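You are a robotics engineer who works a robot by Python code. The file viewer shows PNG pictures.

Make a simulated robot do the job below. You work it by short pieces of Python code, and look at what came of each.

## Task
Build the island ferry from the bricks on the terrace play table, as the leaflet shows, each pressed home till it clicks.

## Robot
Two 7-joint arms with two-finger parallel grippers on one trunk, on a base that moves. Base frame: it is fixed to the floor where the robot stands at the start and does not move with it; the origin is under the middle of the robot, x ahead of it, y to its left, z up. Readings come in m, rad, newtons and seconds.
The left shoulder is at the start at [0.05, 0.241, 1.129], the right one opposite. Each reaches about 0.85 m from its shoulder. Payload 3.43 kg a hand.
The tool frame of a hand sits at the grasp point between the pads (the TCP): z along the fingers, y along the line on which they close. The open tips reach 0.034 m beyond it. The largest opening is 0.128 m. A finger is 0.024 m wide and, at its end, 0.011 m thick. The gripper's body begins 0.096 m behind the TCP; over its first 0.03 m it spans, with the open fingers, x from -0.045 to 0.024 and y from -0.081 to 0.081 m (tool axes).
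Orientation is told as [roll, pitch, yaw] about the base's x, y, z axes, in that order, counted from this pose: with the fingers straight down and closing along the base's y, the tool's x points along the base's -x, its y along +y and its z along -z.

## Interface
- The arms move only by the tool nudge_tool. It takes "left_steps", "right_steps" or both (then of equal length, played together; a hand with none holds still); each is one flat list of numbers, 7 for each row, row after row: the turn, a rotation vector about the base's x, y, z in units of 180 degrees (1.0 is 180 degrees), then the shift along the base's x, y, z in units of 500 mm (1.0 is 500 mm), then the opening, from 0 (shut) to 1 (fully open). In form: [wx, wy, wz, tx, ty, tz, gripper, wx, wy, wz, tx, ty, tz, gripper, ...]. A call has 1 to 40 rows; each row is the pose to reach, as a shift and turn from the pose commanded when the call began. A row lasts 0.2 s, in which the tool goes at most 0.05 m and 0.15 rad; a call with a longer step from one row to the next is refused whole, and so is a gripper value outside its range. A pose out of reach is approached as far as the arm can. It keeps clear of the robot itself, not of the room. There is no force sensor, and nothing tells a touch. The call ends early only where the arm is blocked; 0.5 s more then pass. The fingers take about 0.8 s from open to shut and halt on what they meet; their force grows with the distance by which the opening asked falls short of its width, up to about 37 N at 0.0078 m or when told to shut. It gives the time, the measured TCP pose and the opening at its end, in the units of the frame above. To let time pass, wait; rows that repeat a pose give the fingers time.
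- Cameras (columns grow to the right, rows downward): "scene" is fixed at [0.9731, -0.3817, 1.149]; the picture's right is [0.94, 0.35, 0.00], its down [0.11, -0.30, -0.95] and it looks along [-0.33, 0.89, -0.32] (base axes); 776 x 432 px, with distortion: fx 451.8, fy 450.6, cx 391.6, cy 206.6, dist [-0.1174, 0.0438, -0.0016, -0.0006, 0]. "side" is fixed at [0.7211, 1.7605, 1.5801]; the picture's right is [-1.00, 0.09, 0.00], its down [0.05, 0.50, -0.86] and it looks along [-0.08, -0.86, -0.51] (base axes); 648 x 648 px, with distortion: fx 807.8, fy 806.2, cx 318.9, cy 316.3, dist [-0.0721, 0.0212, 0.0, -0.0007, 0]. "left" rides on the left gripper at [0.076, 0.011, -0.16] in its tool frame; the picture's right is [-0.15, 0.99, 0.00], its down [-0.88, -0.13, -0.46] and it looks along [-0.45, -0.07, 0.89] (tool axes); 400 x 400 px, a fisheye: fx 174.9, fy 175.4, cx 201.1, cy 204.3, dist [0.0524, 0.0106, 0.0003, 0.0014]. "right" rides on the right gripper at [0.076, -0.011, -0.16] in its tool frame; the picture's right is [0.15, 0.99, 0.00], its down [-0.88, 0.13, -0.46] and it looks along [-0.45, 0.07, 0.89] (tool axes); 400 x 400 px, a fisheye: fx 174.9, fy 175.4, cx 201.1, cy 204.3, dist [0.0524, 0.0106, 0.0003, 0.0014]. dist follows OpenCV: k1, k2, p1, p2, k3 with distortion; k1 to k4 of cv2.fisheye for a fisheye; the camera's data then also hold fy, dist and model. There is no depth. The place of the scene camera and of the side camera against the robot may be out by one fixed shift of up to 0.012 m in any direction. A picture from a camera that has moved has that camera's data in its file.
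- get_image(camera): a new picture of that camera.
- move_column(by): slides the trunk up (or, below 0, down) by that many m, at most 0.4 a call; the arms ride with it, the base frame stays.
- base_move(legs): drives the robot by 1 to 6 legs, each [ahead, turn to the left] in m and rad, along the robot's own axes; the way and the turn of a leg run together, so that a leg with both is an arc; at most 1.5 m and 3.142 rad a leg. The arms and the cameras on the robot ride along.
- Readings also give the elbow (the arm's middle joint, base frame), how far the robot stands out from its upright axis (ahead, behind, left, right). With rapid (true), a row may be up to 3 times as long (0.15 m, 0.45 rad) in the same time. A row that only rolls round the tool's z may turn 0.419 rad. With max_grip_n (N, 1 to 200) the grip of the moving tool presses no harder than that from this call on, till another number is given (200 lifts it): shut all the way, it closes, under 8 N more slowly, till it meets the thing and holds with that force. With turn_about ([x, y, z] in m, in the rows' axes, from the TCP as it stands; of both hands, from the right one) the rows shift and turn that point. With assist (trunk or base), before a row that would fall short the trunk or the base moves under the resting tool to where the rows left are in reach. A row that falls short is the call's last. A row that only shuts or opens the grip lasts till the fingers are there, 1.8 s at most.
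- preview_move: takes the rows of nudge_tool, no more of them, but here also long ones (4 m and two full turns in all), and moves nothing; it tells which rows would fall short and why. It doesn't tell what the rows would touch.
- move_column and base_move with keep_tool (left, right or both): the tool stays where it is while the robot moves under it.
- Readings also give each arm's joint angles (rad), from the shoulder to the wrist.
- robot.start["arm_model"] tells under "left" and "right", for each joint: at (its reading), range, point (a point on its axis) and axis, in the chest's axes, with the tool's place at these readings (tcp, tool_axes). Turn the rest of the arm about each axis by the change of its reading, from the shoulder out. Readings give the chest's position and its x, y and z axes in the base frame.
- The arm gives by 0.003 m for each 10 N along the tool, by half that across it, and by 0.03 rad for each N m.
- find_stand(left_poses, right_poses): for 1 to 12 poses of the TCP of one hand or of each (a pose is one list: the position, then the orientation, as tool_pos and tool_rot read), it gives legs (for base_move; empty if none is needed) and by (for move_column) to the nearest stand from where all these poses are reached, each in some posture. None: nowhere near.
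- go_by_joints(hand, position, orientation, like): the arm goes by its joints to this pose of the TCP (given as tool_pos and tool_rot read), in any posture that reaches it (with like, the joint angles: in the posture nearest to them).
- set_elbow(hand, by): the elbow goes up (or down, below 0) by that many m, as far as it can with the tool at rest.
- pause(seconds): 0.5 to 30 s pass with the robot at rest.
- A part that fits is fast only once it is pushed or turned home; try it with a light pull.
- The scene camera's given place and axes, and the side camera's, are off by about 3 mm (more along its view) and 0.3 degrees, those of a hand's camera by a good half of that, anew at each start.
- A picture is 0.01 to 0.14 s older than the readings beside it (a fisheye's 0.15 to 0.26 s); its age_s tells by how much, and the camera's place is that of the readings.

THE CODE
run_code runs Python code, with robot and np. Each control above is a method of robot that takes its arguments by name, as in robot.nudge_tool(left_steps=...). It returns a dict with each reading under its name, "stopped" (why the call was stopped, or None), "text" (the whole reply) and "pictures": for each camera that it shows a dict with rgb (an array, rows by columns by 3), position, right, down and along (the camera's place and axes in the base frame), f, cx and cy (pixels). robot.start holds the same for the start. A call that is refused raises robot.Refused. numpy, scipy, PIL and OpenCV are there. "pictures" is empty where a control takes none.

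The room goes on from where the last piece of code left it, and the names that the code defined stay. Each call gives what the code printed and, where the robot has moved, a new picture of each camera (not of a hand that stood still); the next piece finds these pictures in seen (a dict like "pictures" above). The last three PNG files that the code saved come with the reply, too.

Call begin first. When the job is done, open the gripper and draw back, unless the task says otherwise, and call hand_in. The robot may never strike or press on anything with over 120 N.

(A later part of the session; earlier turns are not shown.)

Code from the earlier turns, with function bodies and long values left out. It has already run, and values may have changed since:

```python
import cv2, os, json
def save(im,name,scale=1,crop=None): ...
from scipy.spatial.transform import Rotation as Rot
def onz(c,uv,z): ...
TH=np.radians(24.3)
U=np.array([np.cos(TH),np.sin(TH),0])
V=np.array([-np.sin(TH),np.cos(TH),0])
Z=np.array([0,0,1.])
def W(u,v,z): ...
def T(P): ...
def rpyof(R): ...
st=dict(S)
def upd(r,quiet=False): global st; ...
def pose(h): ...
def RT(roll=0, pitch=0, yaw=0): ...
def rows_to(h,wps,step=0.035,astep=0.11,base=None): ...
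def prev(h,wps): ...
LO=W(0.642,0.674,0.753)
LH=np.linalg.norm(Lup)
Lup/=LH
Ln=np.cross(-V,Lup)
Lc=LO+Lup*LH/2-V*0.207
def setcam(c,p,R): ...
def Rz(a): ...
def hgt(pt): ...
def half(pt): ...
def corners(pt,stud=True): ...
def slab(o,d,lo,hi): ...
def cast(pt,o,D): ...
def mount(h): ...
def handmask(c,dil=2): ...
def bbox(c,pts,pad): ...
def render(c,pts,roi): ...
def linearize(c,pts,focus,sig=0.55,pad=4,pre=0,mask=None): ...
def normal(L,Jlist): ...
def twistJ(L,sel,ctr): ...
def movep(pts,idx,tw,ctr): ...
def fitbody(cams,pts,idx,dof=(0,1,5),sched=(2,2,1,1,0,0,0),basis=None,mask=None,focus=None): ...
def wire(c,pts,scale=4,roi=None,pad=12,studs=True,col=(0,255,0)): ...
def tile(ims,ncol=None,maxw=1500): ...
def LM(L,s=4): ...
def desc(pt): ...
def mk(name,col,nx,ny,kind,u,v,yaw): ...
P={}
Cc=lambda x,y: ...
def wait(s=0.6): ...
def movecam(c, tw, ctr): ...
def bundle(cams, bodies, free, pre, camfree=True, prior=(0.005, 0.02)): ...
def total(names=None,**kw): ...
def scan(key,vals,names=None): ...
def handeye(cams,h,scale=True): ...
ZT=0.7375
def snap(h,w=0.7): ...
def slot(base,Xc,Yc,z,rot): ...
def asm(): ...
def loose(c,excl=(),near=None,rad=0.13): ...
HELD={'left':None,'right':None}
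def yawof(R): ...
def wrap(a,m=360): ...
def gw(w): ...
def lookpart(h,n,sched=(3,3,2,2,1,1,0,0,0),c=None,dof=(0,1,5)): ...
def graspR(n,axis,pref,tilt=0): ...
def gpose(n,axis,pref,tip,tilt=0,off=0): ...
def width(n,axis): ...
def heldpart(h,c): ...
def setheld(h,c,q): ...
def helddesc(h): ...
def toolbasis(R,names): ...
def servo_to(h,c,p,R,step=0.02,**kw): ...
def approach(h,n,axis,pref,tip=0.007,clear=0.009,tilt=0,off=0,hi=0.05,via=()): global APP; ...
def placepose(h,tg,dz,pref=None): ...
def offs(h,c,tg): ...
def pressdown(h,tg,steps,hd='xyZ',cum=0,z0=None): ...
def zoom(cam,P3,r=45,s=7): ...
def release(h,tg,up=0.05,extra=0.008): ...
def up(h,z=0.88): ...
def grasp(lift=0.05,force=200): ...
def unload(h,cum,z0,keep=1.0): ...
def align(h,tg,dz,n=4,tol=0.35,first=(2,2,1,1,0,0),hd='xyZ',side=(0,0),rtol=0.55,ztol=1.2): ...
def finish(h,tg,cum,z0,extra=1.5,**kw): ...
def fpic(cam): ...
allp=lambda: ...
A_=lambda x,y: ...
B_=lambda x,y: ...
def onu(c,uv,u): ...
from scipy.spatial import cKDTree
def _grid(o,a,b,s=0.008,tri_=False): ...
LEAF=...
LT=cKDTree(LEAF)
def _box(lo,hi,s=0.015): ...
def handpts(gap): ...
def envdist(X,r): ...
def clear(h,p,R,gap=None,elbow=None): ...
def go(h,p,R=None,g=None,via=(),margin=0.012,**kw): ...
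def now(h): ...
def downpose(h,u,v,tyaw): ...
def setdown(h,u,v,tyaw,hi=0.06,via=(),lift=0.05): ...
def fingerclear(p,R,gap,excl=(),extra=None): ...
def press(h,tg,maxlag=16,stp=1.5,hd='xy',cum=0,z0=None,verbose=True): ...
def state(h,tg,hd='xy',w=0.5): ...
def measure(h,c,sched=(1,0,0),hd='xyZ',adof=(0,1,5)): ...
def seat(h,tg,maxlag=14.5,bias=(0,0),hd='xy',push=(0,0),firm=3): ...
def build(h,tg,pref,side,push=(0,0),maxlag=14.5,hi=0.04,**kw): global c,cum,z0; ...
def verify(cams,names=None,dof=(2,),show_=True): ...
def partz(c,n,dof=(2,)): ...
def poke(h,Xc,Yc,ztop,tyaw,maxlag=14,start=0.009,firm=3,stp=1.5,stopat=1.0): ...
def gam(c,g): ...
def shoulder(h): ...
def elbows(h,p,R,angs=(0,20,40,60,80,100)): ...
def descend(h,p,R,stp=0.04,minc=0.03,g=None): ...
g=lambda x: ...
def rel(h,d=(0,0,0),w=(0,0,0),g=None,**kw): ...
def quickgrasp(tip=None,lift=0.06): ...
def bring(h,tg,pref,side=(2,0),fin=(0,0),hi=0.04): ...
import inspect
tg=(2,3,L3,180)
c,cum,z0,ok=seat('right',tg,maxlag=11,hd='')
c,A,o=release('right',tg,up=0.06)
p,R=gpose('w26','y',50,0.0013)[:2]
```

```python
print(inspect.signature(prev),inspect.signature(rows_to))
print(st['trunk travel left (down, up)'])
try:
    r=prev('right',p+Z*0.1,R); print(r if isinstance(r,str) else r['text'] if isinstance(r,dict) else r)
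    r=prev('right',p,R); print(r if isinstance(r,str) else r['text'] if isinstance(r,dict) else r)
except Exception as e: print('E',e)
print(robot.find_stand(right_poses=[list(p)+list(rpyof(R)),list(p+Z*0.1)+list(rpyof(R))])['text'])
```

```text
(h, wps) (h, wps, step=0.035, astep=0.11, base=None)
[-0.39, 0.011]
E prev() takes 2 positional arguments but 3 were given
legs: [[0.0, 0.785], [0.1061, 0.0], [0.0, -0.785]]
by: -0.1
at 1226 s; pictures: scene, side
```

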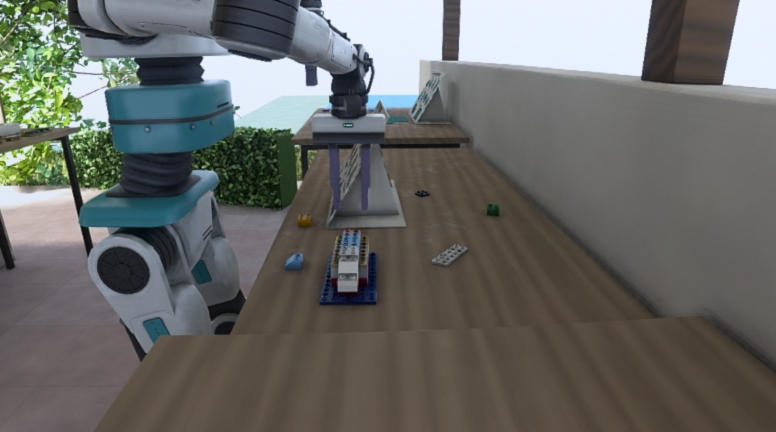

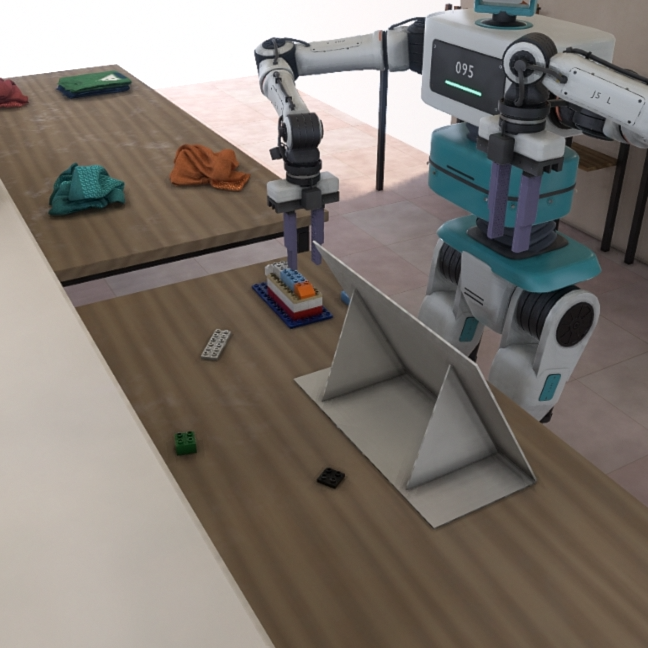

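```python
up('right',0.95)
go('right',W(0.70,-0.25,1.0),RT(0,0,30))
print(now('left'),now('right'))
r=robot.base_move(legs=[[0.08,0]]);upd(r);print(r['stopped'],st['robot x, y, heading'],T(np.r_[st['robot x, y, heading'][:2],0]))
print(now('left'),now('right'),T(pose('left')[0]))
```

```text
{'leaf': 0.183, 'wall': 0.57, 'ntab': 0.762, 'forearm': 0.332} {'leaf': 0.434, 'wall': 0.43, 'ntab': 0.167, 'forearm': 0.365}
None [0.2702, 0.3384, 0.421] [0.3855 0.1972 0.    ]
{'leaf': 0.116, 'wall': 0.494, 'ntab': 0.762, 'forearm': 0.29} {'leaf': 0.423, 'wall': 0.352, 'ntab': 0.166, 'forearm': 0.361} [0.6768 0.5005 1.0926]
at 1232 s; pictures: scene, right, left, side
```

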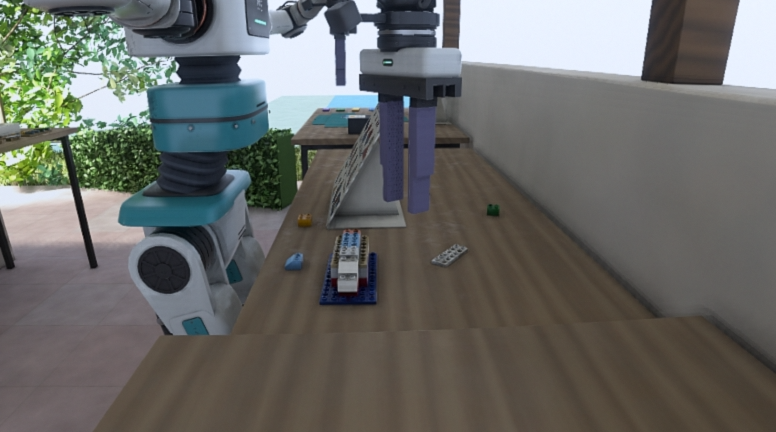

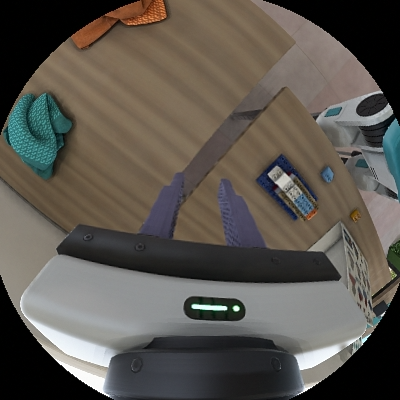

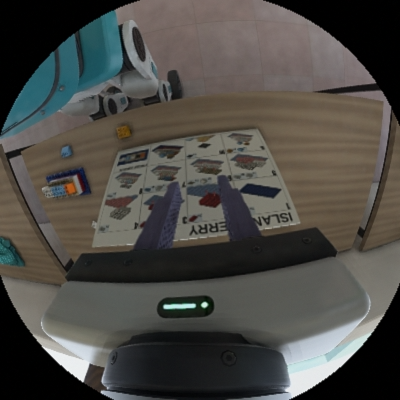

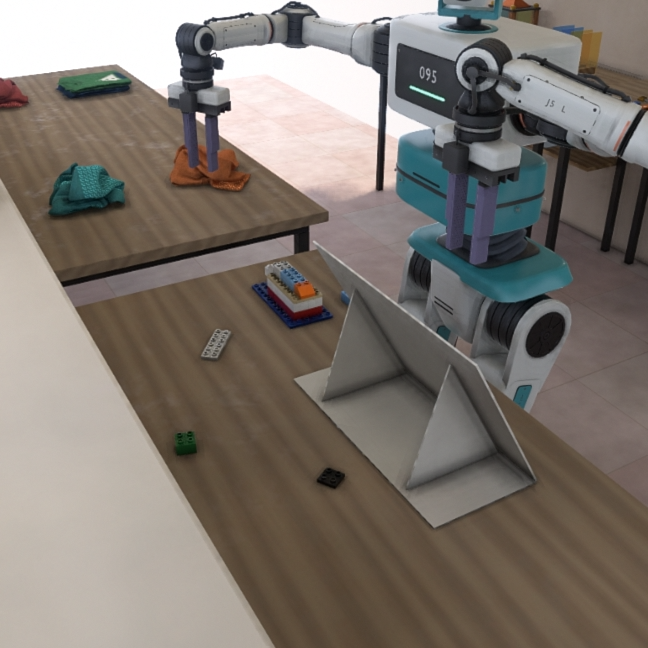

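```python
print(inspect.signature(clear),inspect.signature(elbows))
for ax,pref in (('y',-150),('x',-60)):
    p,R=gpose('k22',ax,pref,0.001)[:2]
    print(ax,pref,T(p))
    for dz in (0,0.05,0.1,0.2,0.3):
        try: print('  ',dz,clear('left',p+Z*dz,R))
        except Exception as e: print('E',e)
print(st["left joints allow a turn about the tool's z of"],st['left_joint angles'],T(np.array(st['left_elbow'])))
```

```text
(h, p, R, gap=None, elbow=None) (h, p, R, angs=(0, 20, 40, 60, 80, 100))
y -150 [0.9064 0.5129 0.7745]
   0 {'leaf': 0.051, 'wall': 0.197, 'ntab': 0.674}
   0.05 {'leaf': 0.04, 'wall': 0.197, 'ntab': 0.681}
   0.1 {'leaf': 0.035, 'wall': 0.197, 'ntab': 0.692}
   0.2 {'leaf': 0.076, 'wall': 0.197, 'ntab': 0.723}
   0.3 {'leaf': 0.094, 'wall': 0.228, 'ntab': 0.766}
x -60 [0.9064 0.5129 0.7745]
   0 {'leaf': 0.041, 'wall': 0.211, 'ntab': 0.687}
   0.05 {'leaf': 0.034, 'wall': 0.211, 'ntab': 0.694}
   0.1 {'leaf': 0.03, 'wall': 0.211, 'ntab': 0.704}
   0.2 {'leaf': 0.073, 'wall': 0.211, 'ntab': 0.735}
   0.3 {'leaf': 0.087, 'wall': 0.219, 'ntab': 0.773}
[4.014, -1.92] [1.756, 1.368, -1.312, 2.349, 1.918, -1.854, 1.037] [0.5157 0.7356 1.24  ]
at 1232 s; pictures: none, as the robot has not moved
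```

```python
p,R=gpose('k22','y',-150,0.001)[:2]
ph=p.copy();ph[2]=1.09
go('left',W(0.74,0.50,1.10),RT(0,0,-75),g=gw(0.052))
go('left',ph,R)
print(now('left'),T(np.array(st['left_elbow'])),st['left_joint angles'])
print(elbows('left',p,R))
```

```text
{'leaf': 0.098, 'wall': 0.234, 'ntab': 0.769, 'forearm': 0.208} [0.6557 0.657  1.2348] [1.648, 0.85, -1.332, 1.426, 1.583, -1.871, -2.028]
d 0.517 1.26:0.052 1.25:0.048 1.22:0.041 1.19:0.028 1.14:0.009 1.08:-0.013
at 1238 s; pictures: scene, left, side
```

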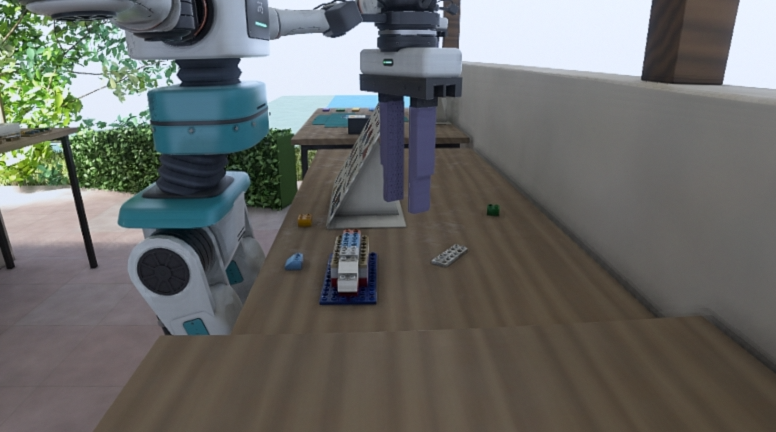

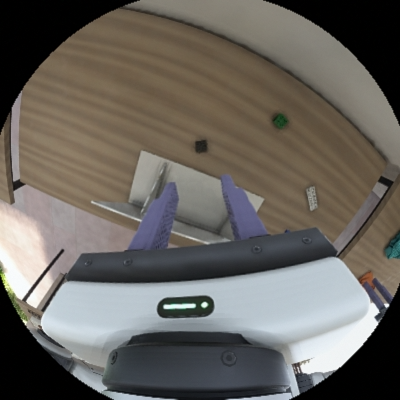

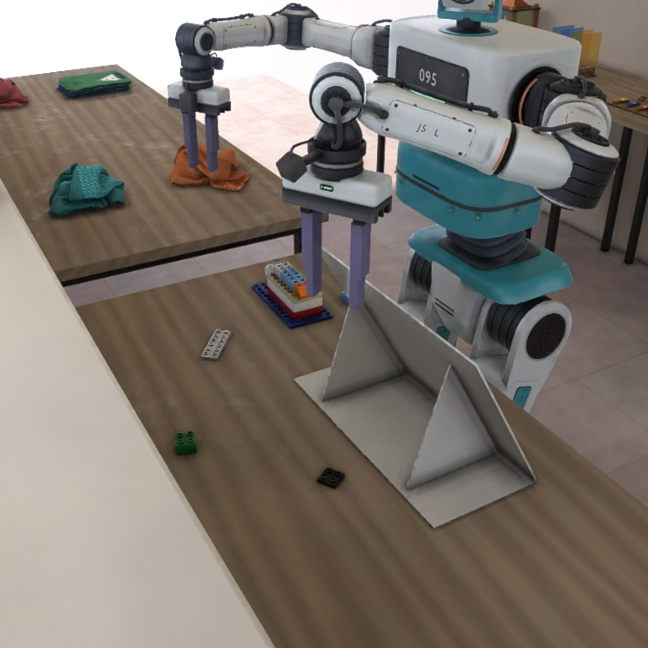

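```python
descend('left',p+Z*0.09,R,stp=0.06,minc=0.04)
r=robot.set_elbow(hand='left',by=0.15);upd(r)
print(now('left'),T(np.array(st['left_elbow'])),T(pose('left')[0]))
```

```text
[0.9043 0.5152 1.0283] [0.6487 0.6629 1.2096] {'leaf': 0.083, 'wall': 0.21, 'ntab': 0.747, 'forearm': 0.178}
   [0.9057 0.5115 0.9668] [0.6457 0.6642 1.1844] {'leaf': 0.068, 'wall': 0.198, 'ntab': 0.719, 'forearm': 0.139}
   [0.9052 0.5123 0.9093] [0.6483 0.6631 1.1671] {'leaf': 0.034, 'wall': 0.198, 'ntab': 0.7, 'forearm': 0.101}
   [0.9064 0.5132 0.8635] [0.6485 0.6586 1.1474] {'leaf': 0.035, 'wall': 0.197, 'ntab': 0.689, 'forearm': 0.066}
{'leaf': 0.036, 'wall': 0.196, 'ntab': 0.69, 'forearm': 0.102} [0.6837 0.6107 1.2806] [0.9074 0.5135 0.8651]
at 1243 s; pictures: scene, left, side
```

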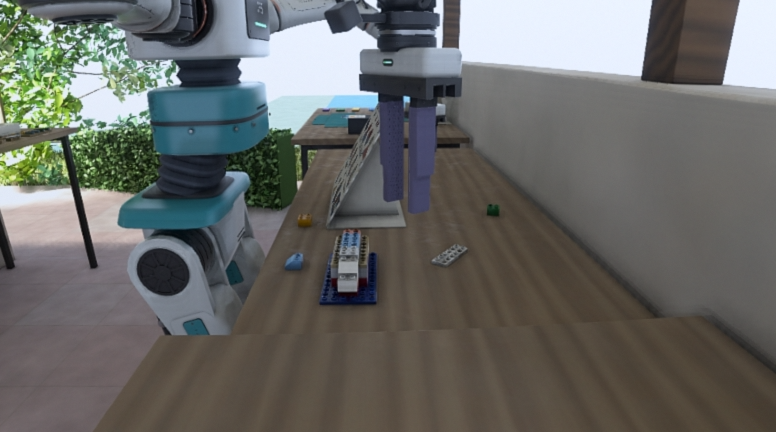

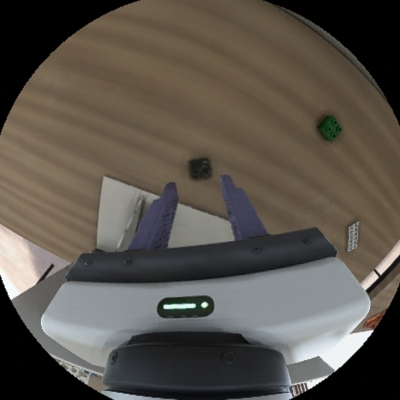

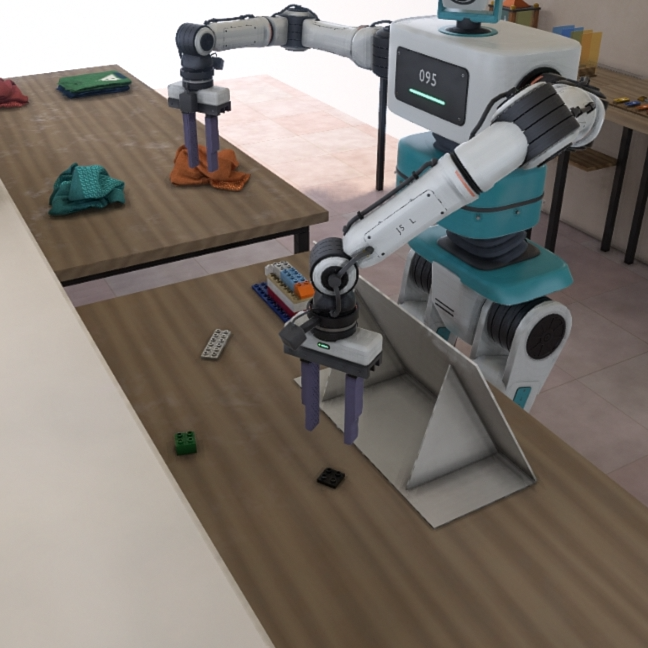

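```python
r=approach('left','k22','y',-150,tip=0.001)
print(now('left'),T(np.array(st['left_elbow'])),T(pose('left')[0]))
r=robot.set_elbow(hand='left',by=0.15);upd(r)
print(now('left'),T(np.array(st['left_elbow'])),T(pose('left')[0]))
```

```text
hi k22 uvz [906.85 513.04 737.5 ] rpy [ 0.    0.   30.34] 0.14
  forearm 0.04 [0.6864 0.6174 1.2029]
lo k22 uvz [906.23 513.14 737.5 ] rpy [ 0.    0.   31.38] 0.21
{'leaf': 0.052, 'wall': 0.198, 'ntab': 0.675, 'forearm': 0.04} [0.6864 0.6174 1.2029] [0.906  0.5127 0.7889]
{'leaf': 0.052, 'wall': 0.197, 'ntab': 0.675, 'forearm': 0.05} [0.7086 0.5936 1.236 ] [0.9061 0.5125 0.7889]
at 1248 s; pictures: scene, left, side
```

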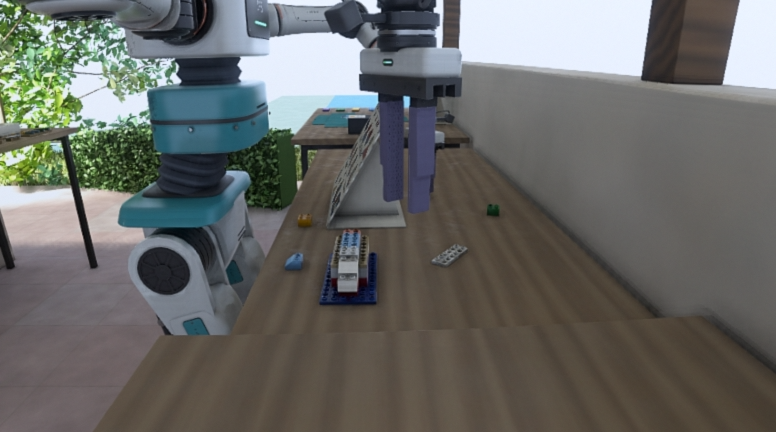

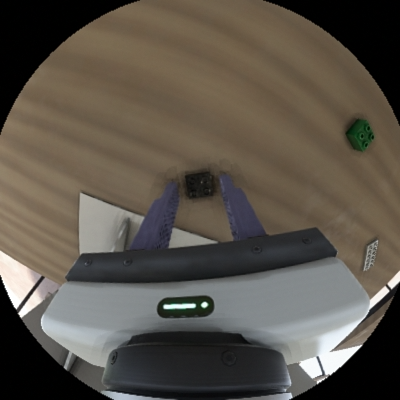

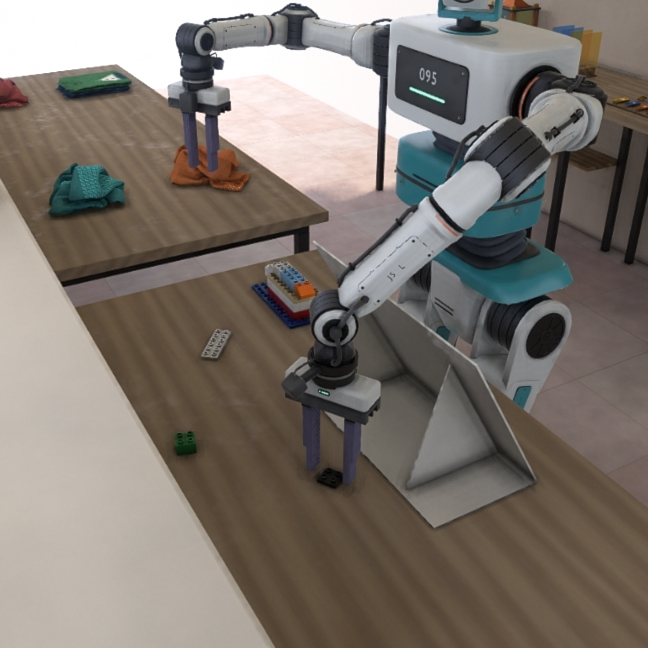

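```python
r=quickgrasp(0.001,lift=0.08)
print(now('left'),T(np.array(st['left_elbow'])),T(pose('left')[0]),st['left_finger_gap'])
print(helddesc('left') if HELD['left'] else None)
```

```text
predicted forearm 0.032 [0.7086 0.5936 1.236 ]
 bottom {'leaf': 0.05, 'wall': 0.198, 'ntab': 0.674, 'forearm': 0.038} [ 0.2459  0.149  -1.3   ]
 fit  held k22 xyz [ 0.1   0.06 35.9 ] yaw 179.42 pitch -0.14 roll 0.00 0.09 gap 0.031
{'leaf': 0.033, 'wall': 0.199, 'ntab': 0.687, 'forearm': 0.087} [0.6751 0.6364 1.2421] [0.905  0.5131 0.8546] 0.031
held k22 xyz [ 0.1   0.06 35.9 ] yaw 179.42 pitch -0.14 roll 0.00
at 1253 s; pictures: scene, left, side
```

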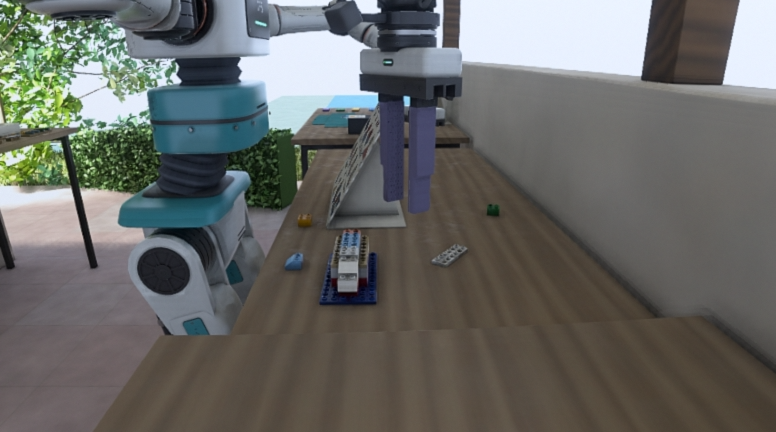

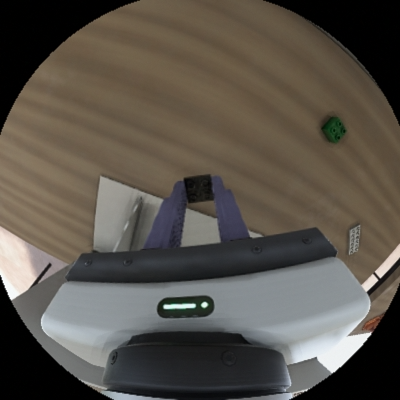

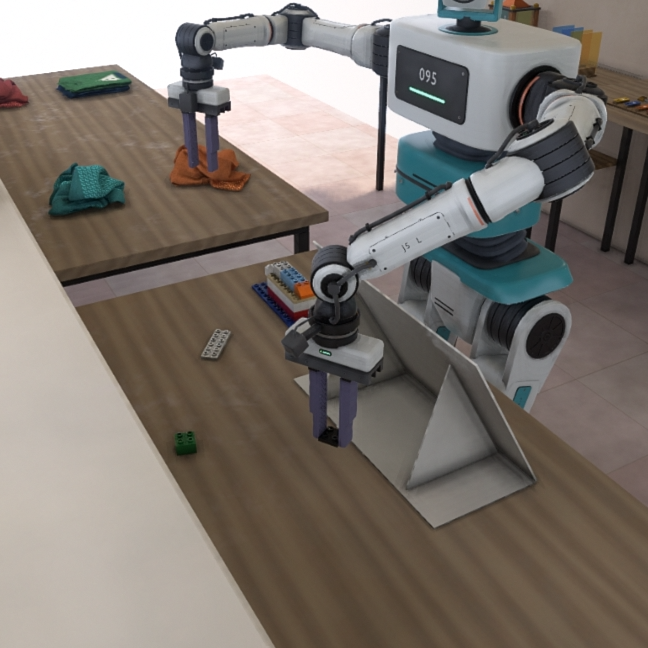

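```python
p0,R0=pose('left')[:2]
go('left',p0+W(0.01,0,0)-W(0,0,0)+Z*(1.09-p0[2]),R0)
print(now('left'))
go('left',W(0.76,0.30,1.09),RT(0,0,-110))
pd,Rd=downpose('left',0.695,0.16,-80)[:2]
print(T(pd),clear('left',pd,Rd),fingerclear(pd,Rd,0.05,['k22']))
print(elbows('left',pd,Rd))
print(now('left'),T(np.array(st['left_elbow'])))
```

```text
{'leaf': 0.113, 'wall': 0.23, 'ntab': 0.771, 'forearm': 0.273}
[0.695  0.1598 0.7734] {'leaf': 0.031, 'wall': 0.427, 'ntab': 0.358} {'base': 41.3, 'w4': 59.2, 't1': 59.2}
d 0.431 1.30:0.085 1.29:0.085 1.25:0.075 1.20:0.059 1.14:0.047 1.07:0.043
{'leaf': 0.049, 'wall': 0.375, 'ntab': 0.584, 'forearm': 0.278} [0.6687 0.5856 1.3549]
at 1260 s; pictures: scene, left, side
```

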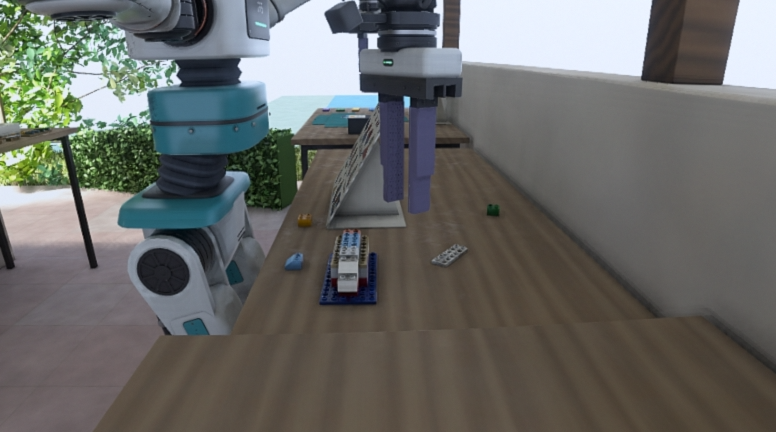

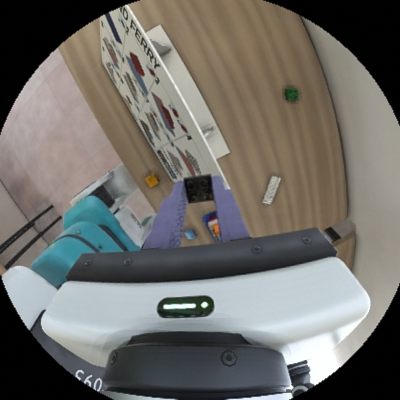

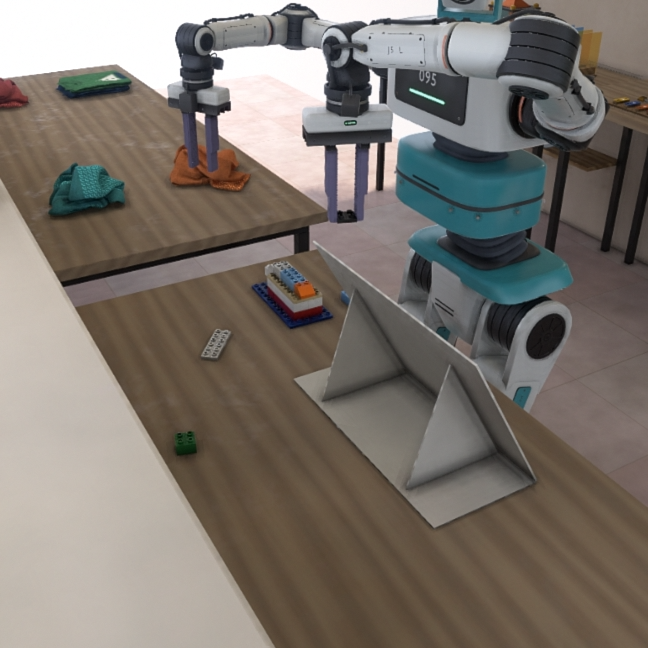

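```python
ph=pd.copy();ph[2]=1.08
go('left',ph,Rd)
descend('left',pd+Z*0.06,Rd,stp=0.07,minc=0.04)
r=setdown('left',0.695,0.16,-80)
print(now('left'),T(np.array(st['left_elbow'])),desc(P['k22']))
```

```text
[0.6936 0.1585 1.0088] [0.6553 0.3922 1.429 ] {'leaf': 0.094, 'wall': 0.429, 'ntab': 0.429, 'forearm': 0.233}
   [0.697  0.159  0.9405] [0.6826 0.371  1.3929] {'leaf': 0.065, 'wall': 0.425, 'ntab': 0.406, 'forearm': 0.175}
   [0.6952 0.161  0.8688] [0.7207 0.361  1.3278] {'leaf': 0.051, 'wall': 0.427, 'ntab': 0.388, 'forearm': 0.125}
   [0.6942 0.1586 0.8355] [0.7352 0.3699 1.2775] {'leaf': 0.053, 'wall': 0.428, 'ntab': 0.374, 'forearm': 0.103}
  raised elbow [0.7259 0.3417 1.2785] 0.044
  forearm 0.032 [0.7472 0.4183 1.1926]
 set k22 uvz [693.14 160.28 738.7 ] rpy [ 0.08  0.06 99.54]
  forearm 0.029 [0.7472 0.4183 1.1926]
 now k22 uvz [692.97 162.79 737.5 ] rpy [ 0.    0.   98.91] 0.18
{'leaf': 0.002, 'wall': 0.379, 'ntab': 0.36, 'forearm': 0.058} [0.7472 0.4326 1.2234] k22 uvz [692.97 162.79 737.5 ] rpy [ 0.    0.   98.91]
at 1283 s; pictures: scene, left, side
```

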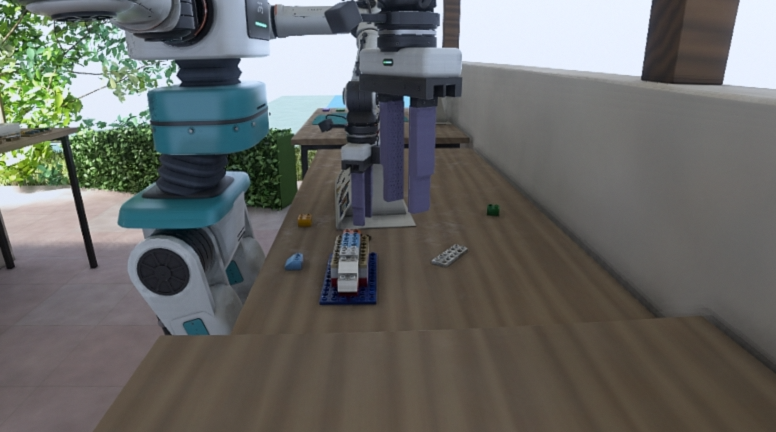

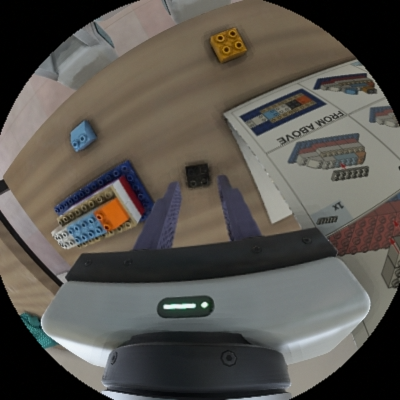

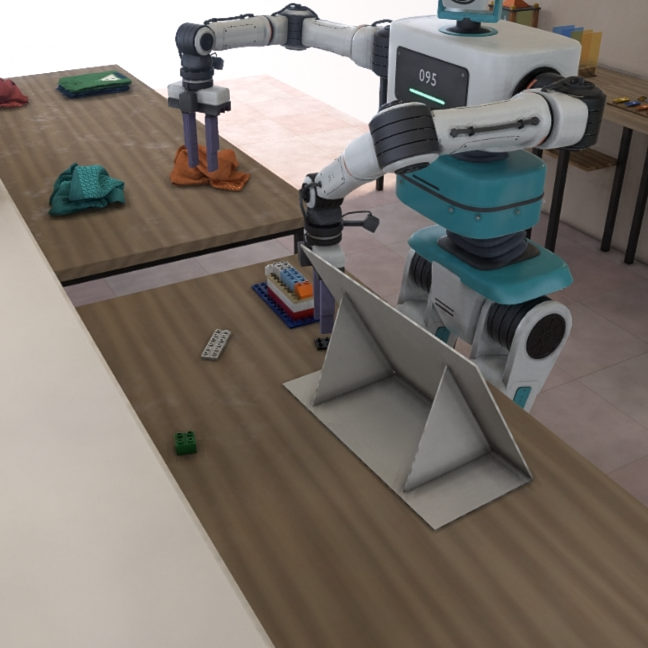

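```python
p0,R0=pose('left')[:2]
print(T(p0),np.degrees(st['left_tool_rot']),st['left_joint angles'],st['stopped'])
print(st['text'][:1500])
print(np.round(R0,3));print(np.round(Rd,3))
print([ (j['range']) for j in robot.start['arm_model']['left']['joints']] if 'joints' in robot.start['arm_model']['left'] else robot.start['arm_model']['left'])
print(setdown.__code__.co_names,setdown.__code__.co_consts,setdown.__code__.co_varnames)
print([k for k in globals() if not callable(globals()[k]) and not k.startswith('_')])
```

```text
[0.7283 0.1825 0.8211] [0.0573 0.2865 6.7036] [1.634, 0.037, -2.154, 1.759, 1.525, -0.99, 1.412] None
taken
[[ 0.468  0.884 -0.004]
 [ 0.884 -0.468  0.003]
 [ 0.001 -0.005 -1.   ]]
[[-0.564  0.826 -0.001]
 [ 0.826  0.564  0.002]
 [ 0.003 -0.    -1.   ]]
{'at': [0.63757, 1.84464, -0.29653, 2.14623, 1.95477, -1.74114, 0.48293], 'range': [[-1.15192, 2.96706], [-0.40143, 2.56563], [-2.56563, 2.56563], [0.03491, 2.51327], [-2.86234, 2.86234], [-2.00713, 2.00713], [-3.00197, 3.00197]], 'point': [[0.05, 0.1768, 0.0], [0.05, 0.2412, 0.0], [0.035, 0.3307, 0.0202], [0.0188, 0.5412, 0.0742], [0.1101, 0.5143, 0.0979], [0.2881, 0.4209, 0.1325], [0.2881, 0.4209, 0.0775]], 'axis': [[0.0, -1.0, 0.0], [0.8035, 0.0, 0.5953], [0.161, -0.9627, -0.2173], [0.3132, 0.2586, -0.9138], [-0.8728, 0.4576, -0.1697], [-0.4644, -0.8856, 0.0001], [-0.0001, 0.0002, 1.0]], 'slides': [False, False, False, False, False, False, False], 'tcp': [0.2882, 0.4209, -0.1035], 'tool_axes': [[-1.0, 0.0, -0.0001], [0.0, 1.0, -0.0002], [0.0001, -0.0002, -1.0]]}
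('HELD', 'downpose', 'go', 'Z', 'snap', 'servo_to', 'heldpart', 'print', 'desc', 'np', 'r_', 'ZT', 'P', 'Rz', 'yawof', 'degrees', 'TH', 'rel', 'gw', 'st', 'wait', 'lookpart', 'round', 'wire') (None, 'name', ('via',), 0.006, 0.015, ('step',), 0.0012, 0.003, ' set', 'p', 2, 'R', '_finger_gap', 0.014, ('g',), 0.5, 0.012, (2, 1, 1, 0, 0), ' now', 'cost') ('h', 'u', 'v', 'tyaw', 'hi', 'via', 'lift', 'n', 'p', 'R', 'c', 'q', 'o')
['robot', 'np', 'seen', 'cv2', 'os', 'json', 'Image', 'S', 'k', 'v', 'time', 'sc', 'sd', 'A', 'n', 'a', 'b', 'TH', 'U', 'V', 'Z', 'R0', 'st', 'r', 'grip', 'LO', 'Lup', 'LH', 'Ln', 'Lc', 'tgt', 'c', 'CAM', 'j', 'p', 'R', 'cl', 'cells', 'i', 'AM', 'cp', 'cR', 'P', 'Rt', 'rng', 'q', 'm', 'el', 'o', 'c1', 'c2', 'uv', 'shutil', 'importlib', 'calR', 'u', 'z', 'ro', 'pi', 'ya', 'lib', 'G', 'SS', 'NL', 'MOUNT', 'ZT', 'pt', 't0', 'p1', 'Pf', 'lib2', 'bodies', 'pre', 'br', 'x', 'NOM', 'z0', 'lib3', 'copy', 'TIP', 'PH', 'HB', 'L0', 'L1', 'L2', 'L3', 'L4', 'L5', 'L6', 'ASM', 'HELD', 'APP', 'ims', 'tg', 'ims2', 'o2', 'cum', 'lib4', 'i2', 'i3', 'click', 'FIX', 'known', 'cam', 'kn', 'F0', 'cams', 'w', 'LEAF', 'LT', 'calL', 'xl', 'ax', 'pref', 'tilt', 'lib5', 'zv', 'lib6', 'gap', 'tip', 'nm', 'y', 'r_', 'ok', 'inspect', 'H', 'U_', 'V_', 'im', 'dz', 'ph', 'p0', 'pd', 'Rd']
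at 1283 s; pictures: none, as the robot has not moved
```

```python
R0=np.diag([-1.,1.,-1.])
import types
def names(co):
    s=set(co.co_names)
    for k_ in co.co_consts:
        if isinstance(k_,types.CodeType): s|=names(k_)
    return s
used={}
for k_,f_ in list(globals().items()):
    if isinstance(f_,types.FunctionType) and k_ not in('names',):
        for nm_ in names(f_.__code__):
            if nm_ in globals() and not callable(globals()[nm_]) and not isinstance(globals()[nm_],types.ModuleType): used.setdefault(nm_,[]).append(k_)
for k_,v_ in used.items(): print(k_,v_[:6])
pp_,RR_=pose('left')[:2];print(T(pp_),np.round(RR_,3),np.round(RT(0,0,-17.6),3))
print(now('left'))
print(LEAF if not hasattr(LEAF,'shape') else LEAF.shape, LT, LO, Lup, LH, Ln, Lc)
```

```text
Z ['W', 'T', 'rel', 'approach', 'grasp', 'placepose']
U ['W', 'T', 'top', 'onu']
V ['W', 'T', 'top', 'leaf', 'cellpose', 'onv']
R0 ['Rtool', 'rpyof', 'RT', 'helddesc']
st ['upd', 'pose', 'show', 'chest', 'snap', 'rel']
TH ['show', 'RT', 'desc', 'mk', 'yawof', 'downpose']
pi ['rows_to', 'wire', '_rel', 'quickgrasp']
grip ['rows_to', 'go', 'clear', '_go', '_rel', 'quickgrasp']
robot ['prev', 'pic', 'check', 'goj', 'wait', 'rel']
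Lup ['leaf', 'cellpose']
LH ['leaf', 'cellpose']
LO ['leaf', 'cellpose']
CAM ['cellpose']
Ln ['cellpose']
cells ['cellimg']
AM ['fk', 'lims']
r_ ['ik', 'linearize', 'bundle', 'handeye', 'align', 'bring']
rng ['iks']
NOM ['snap']
_rc ['camrays']
SS ['camrays', 'handmask', 'render', 'linearize']
G ['hgt', 'half', 'corners', 'cast', 'wire', 'scan']
MOUNT ['mount']
NL ['linearize']
ZT ['mk', 'gpose', 'measure', 'downpose', 'setdown', 'state']
P ['total', 'asm', 'loose', 'lookpart', 'graspR', 'gpose']
calR ['total']
x ['handeye']
ASM ['asm', 'loose', 'release']
HELD ['loose', 'heldpart', 'setheld', 'helddesc', 'approach', 'placepose']
TIP ['gpose', 'poke']
APP ['approach', 'grasp', 'quickgrasp']
FIX ['fpic']
LT ['envdist']
cum ['build']
c ['build']
z0 ['build']
[0.7283 0.1825 0.8211] [[-0.993 -0.117 -0.005]
 [-0.117  0.993  0.   ]
 [ 0.005  0.001 -1.   ]] [[-0.993 -0.117  0.   ]
 [-0.117  0.993  0.   ]
 [ 0.     0.    -1.   ]]
{'leaf': 0.002, 'wall': 0.414, 'ntab': 0.361, 'forearm': 0.058}
(2930, 3) <scipy.spatial._ckdtree.cKDTree object at 0x7fbf9e3fab20> [0.3078 0.8785 0.753 ] [0.4506 0.2034 0.8693] 0.3014050430898593 [-0.7922 -0.3577  0.4944] [0.4608 0.7205 0.884 ]
at 1283 s; pictures: none, as the robot has not moved
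```

```python
pp_,RR_=pose('left')[:2]
rel('left',-0.04*U-0.015*V+0.015*Z,step=0.015)
print(now('left'),T(pose('left')[0]))
rel('left',-0.015*U+0.10*Z,step=0.025)
print(now('left'),T(pose('left')[0]),T(np.array(st['left_elbow'])))
```

```text
{'leaf': 0.023, 'wall': 0.454, 'ntab': 0.35, 'forearm': 0.094} [0.6882 0.1656 0.8353]
{'leaf': 0.065, 'wall': 0.469, 'ntab': 0.393, 'forearm': 0.176} [0.673  0.1653 0.9369] [0.7349 0.4305 1.2965]
at 1285 s; pictures: scene, left, side
```

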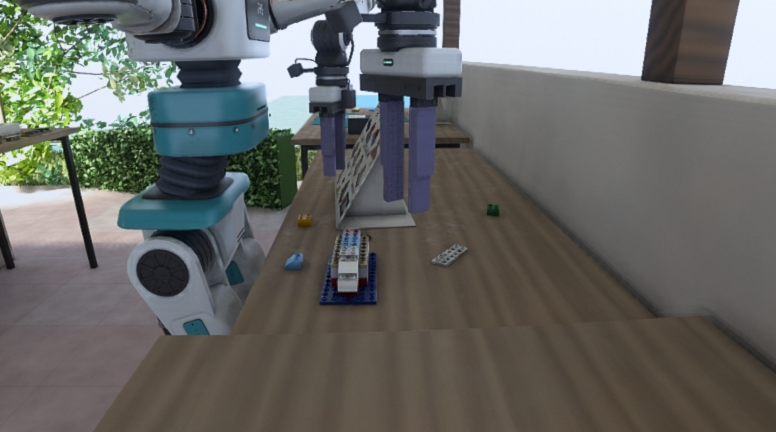

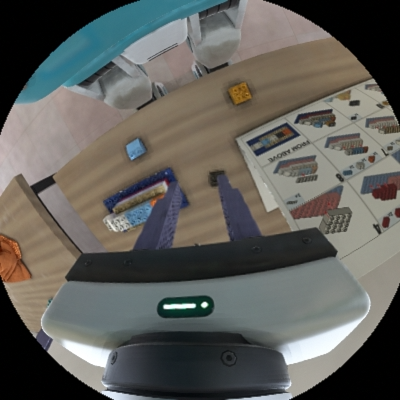

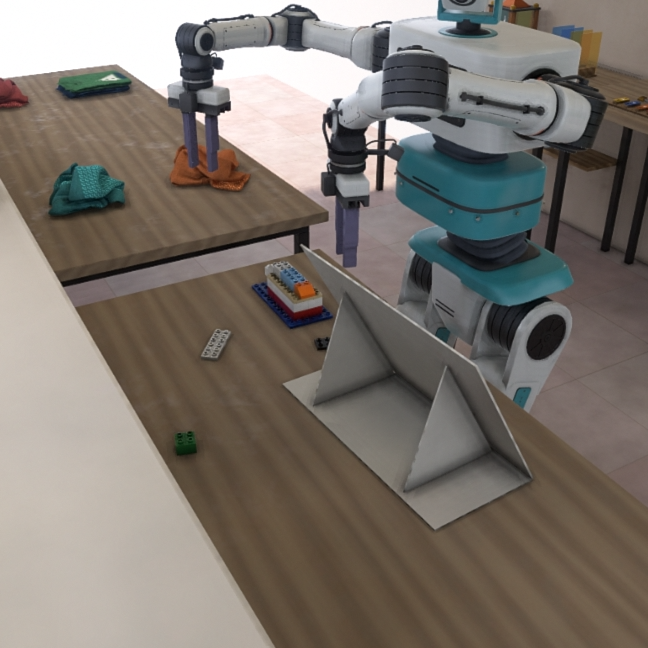

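```python
sd_=fpic('side')
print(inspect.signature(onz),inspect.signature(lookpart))
old_=[(294,377),(435,526),(537,481)];new_=[(283,384),(435,529),(533,479)]
def _o(uv_):
    try: return T(np.array(onz(sd_,uv_,ZT)).reshape(3))
    except Exception as e: return T(np.array(onz(sd_,uv_[0],uv_[1],ZT)).reshape(3))
O_=np.array([_o(a_) for a_ in old_]);N_=np.array([_o(a_) for a_ in new_])
print(O_,N_,(N_-O_)*1000)
a_=O_[:,:2]-O_[:,:2].mean(0);b_=N_[:,:2]-N_[:,:2].mean(0)
ang_=np.arctan2((a_[:,0]*b_[:,1]-a_[:,1]*b_[:,0]).sum(),(a_*b_).sum());print(np.degrees(ang_))
print(_o((322,345)))
save(cv2.resize(sd_['rgb'][230:540,260:560],None,fx=3,fy=3,interpolation=cv2.INTER_CUBIC),'a.png')
```

```text
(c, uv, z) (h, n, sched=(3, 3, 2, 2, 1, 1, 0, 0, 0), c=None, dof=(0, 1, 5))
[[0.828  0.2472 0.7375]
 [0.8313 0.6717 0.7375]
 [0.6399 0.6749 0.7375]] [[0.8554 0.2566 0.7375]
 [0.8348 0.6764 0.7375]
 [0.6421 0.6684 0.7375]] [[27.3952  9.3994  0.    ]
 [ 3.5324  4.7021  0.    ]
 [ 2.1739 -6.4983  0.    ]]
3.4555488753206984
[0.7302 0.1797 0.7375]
at 1285 s; pictures: a.png
```

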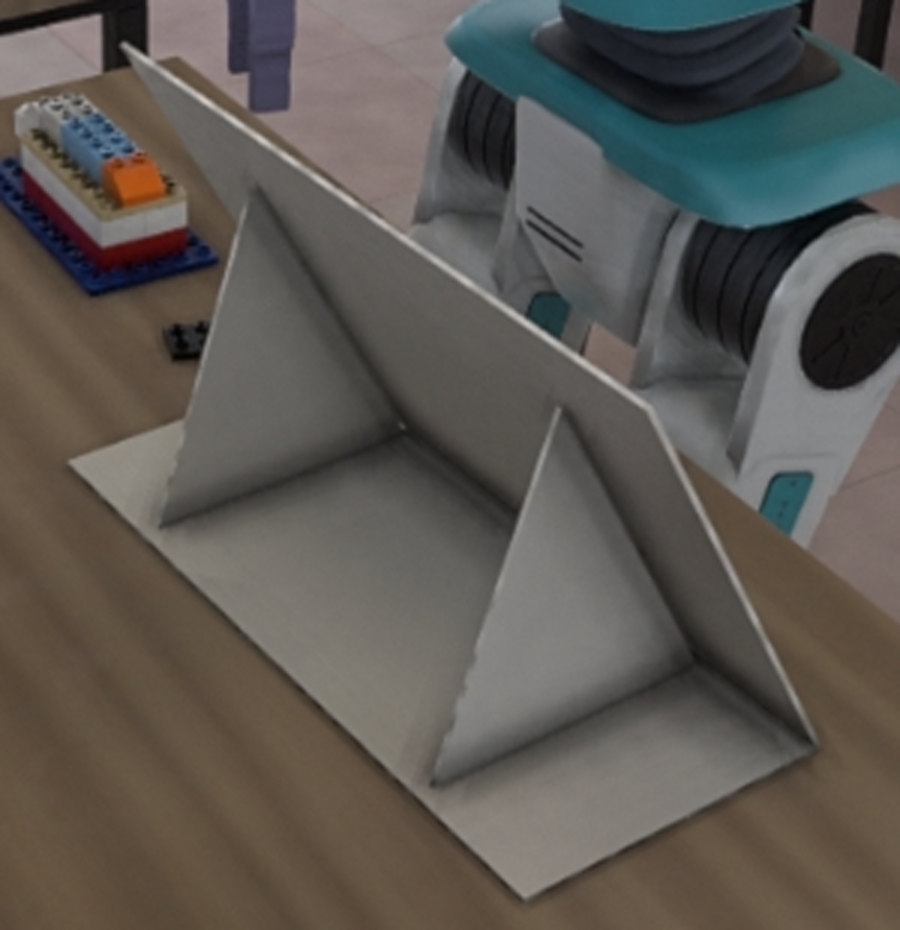

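```python
cO_=W(*O_.mean(0));cN_=W(*N_.mean(0))
Rl_=Rot.from_euler('z',ang_).as_matrix()
LEAF_old=LEAF.copy()
print(LEAF[:2],T(LEAF[0]))
```

```text
[[0.641  0.255  0.7375]
 [0.6449 0.255  0.7443]] [ 0.6891 -0.0314  0.7375]
at 1285 s; pictures: none, as the robot has not moved
```

```python
LEAF_new=(LEAF_old-O_.mean(0))@Rl_.T+N_.mean(0)
LEAF=np.vstack([LEAF_new]);LT=cKDTree(LEAF)
print(LEAF_new.min(0),LEAF_new.max(0),now('left'))
P['k22']['p']=W(0.729,0.182,ZT);P['k22']['R']=Rot.from_euler('z',TH+np.radians(-17.6)).as_matrix()
print(desc(P['k22']))
go('left',W(0.70,0.17,0.90),RT(0,0,-70))
c,q,o=lookpart('left','k22');print(desc(P['k22']),o['cost'])
save(wire(c,[P['k22']],scale=8),'a.png')
```

```text
[0.6437 0.2505 0.7375] [0.8465 0.6768 1.0035] {'leaf': 0.085, 'wall': 0.469, 'ntab': 0.393, 'forearm': 0.192}
k22 uvz [729.  182.  737.5] rpy [  0.    0.  -17.6]
Traceback (most recent call last):
  File "code108", line 7, in <module>
    c,q,o=lookpart('left','k22');print(desc(P['k22']),o['cost'])
    ^^^^^
ValueError: not enough values to unpack (expected 3, got 2)
at 1288 s; pictures: scene, left, side
```

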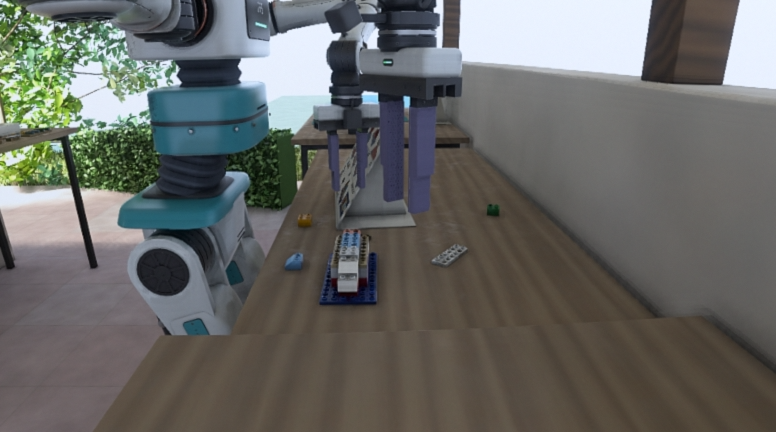

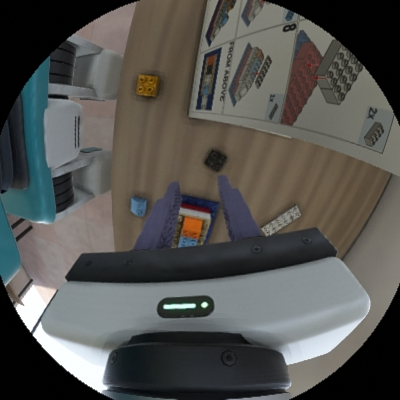

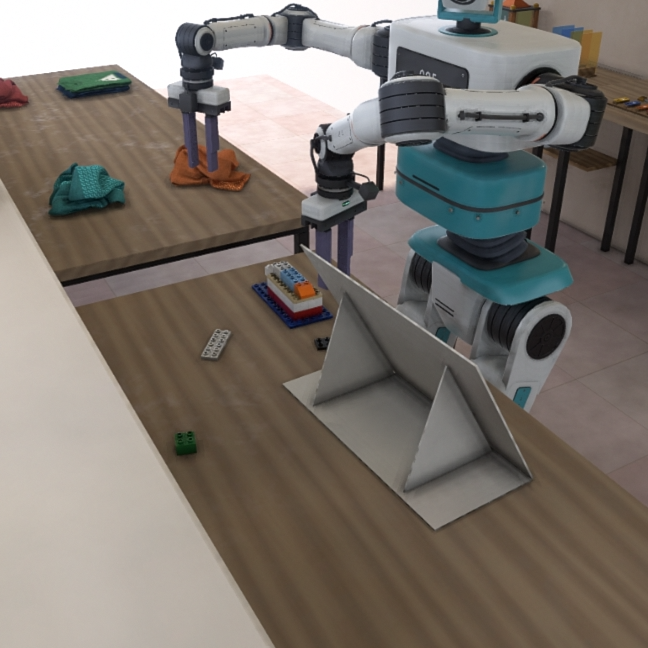

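```python
print(desc(P['k22']))
c,o=lookpart('left','k22');print(desc(P['k22']),o['cost'])
for ax_,pf_ in (('x',72),('y',72)):
    pp_,RR_=gpose('k22',ax_,pf_,0.0013)[:2]
    print(ax_,T(pp_),np.degrees(rpyof(RR_))[2]-np.degrees(TH),[clear('right',pp_+Z*d_,RR_)['leaf'] for d_ in (0,0.03,0.06,0.1,0.15)],fingerclear(pp_,RR_,0.05,['k22']))
```

```text
k22 uvz [727.44 181.45 737.5 ] rpy [  0.     0.   -19.34]
k22 uvz [727.52 181.49 737.5 ] rpy [  0.     0.   -18.95] 0.1510257600257309
x [0.7275 0.1815 0.7748] 71.046516353527 [0.03, 0.036, 0.042, 0.051, 0.061] {'base': 61.8, 'w1': 79.3, 't1': 79.3}
y [0.7275 0.1815 0.7748] -198.95348364647296 [0.002, 0.003, 0.008, 0.019, 0.043] {'base': 45.3, 'w1': 56.1, 't1': 56.1}
at 1289 s; pictures: scene, side
```

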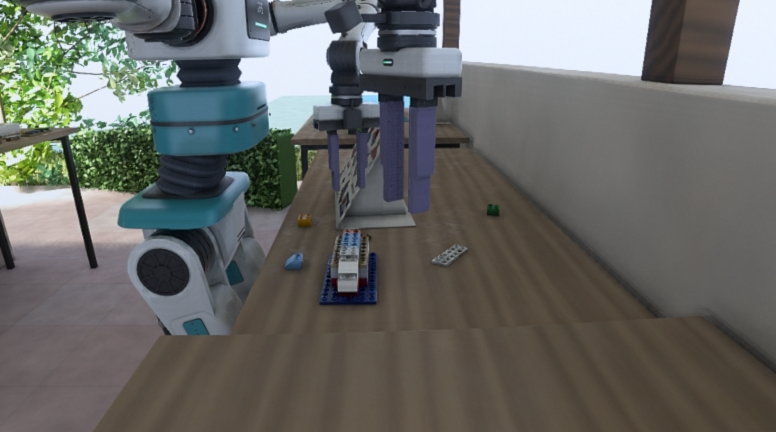

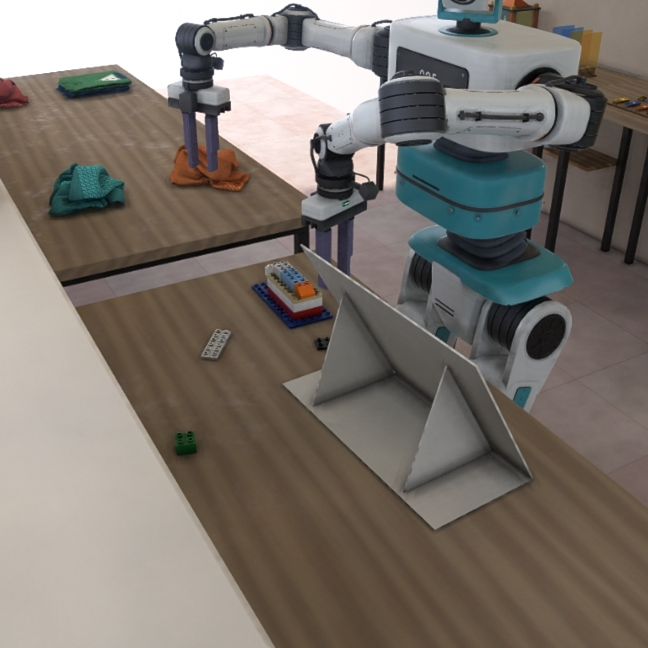

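```python
go('left',W(0.68,0.19,1.09),RT(0,0,-70))
go('left',W(0.68,0.50,1.10),RT(0,0,0))
print(now('left'))
pp_,RR_=gpose('w26','y',50,0.0013)[:2]
print([clear('right',pp_+Z*d_,RR_) for d_ in (0,0.1,0.2)])
go('right',pp_+Z*0.15,RR_,g=gw(0.05))
r=approach('right','w26','y',50,tip=0.0013)
print(now('right'))
```

```text
{'leaf': 0.123, 'wall': 0.49, 'ntab': 0.764, 'forearm': 0.305}
[{'leaf': 0.122, 'wall': 0.212, 'ntab': 0.262}, {'leaf': 0.107, 'wall': 0.212, 'ntab': 0.305}, {'leaf': 0.126, 'wall': 0.212, 'ntab': 0.332}]
hi w26 uvz [907.41  81.74 737.5 ] rpy [ 0.    0.   49.73] 0.48
lo w26 uvz [907.15  82.83 737.5 ] rpy [ 0.    0.   49.88] 0.65
{'leaf': 0.116, 'wall': 0.213, 'ntab': 0.27, 'forearm': 0.152}
at 1300 s; pictures: scene, right, left, side
```

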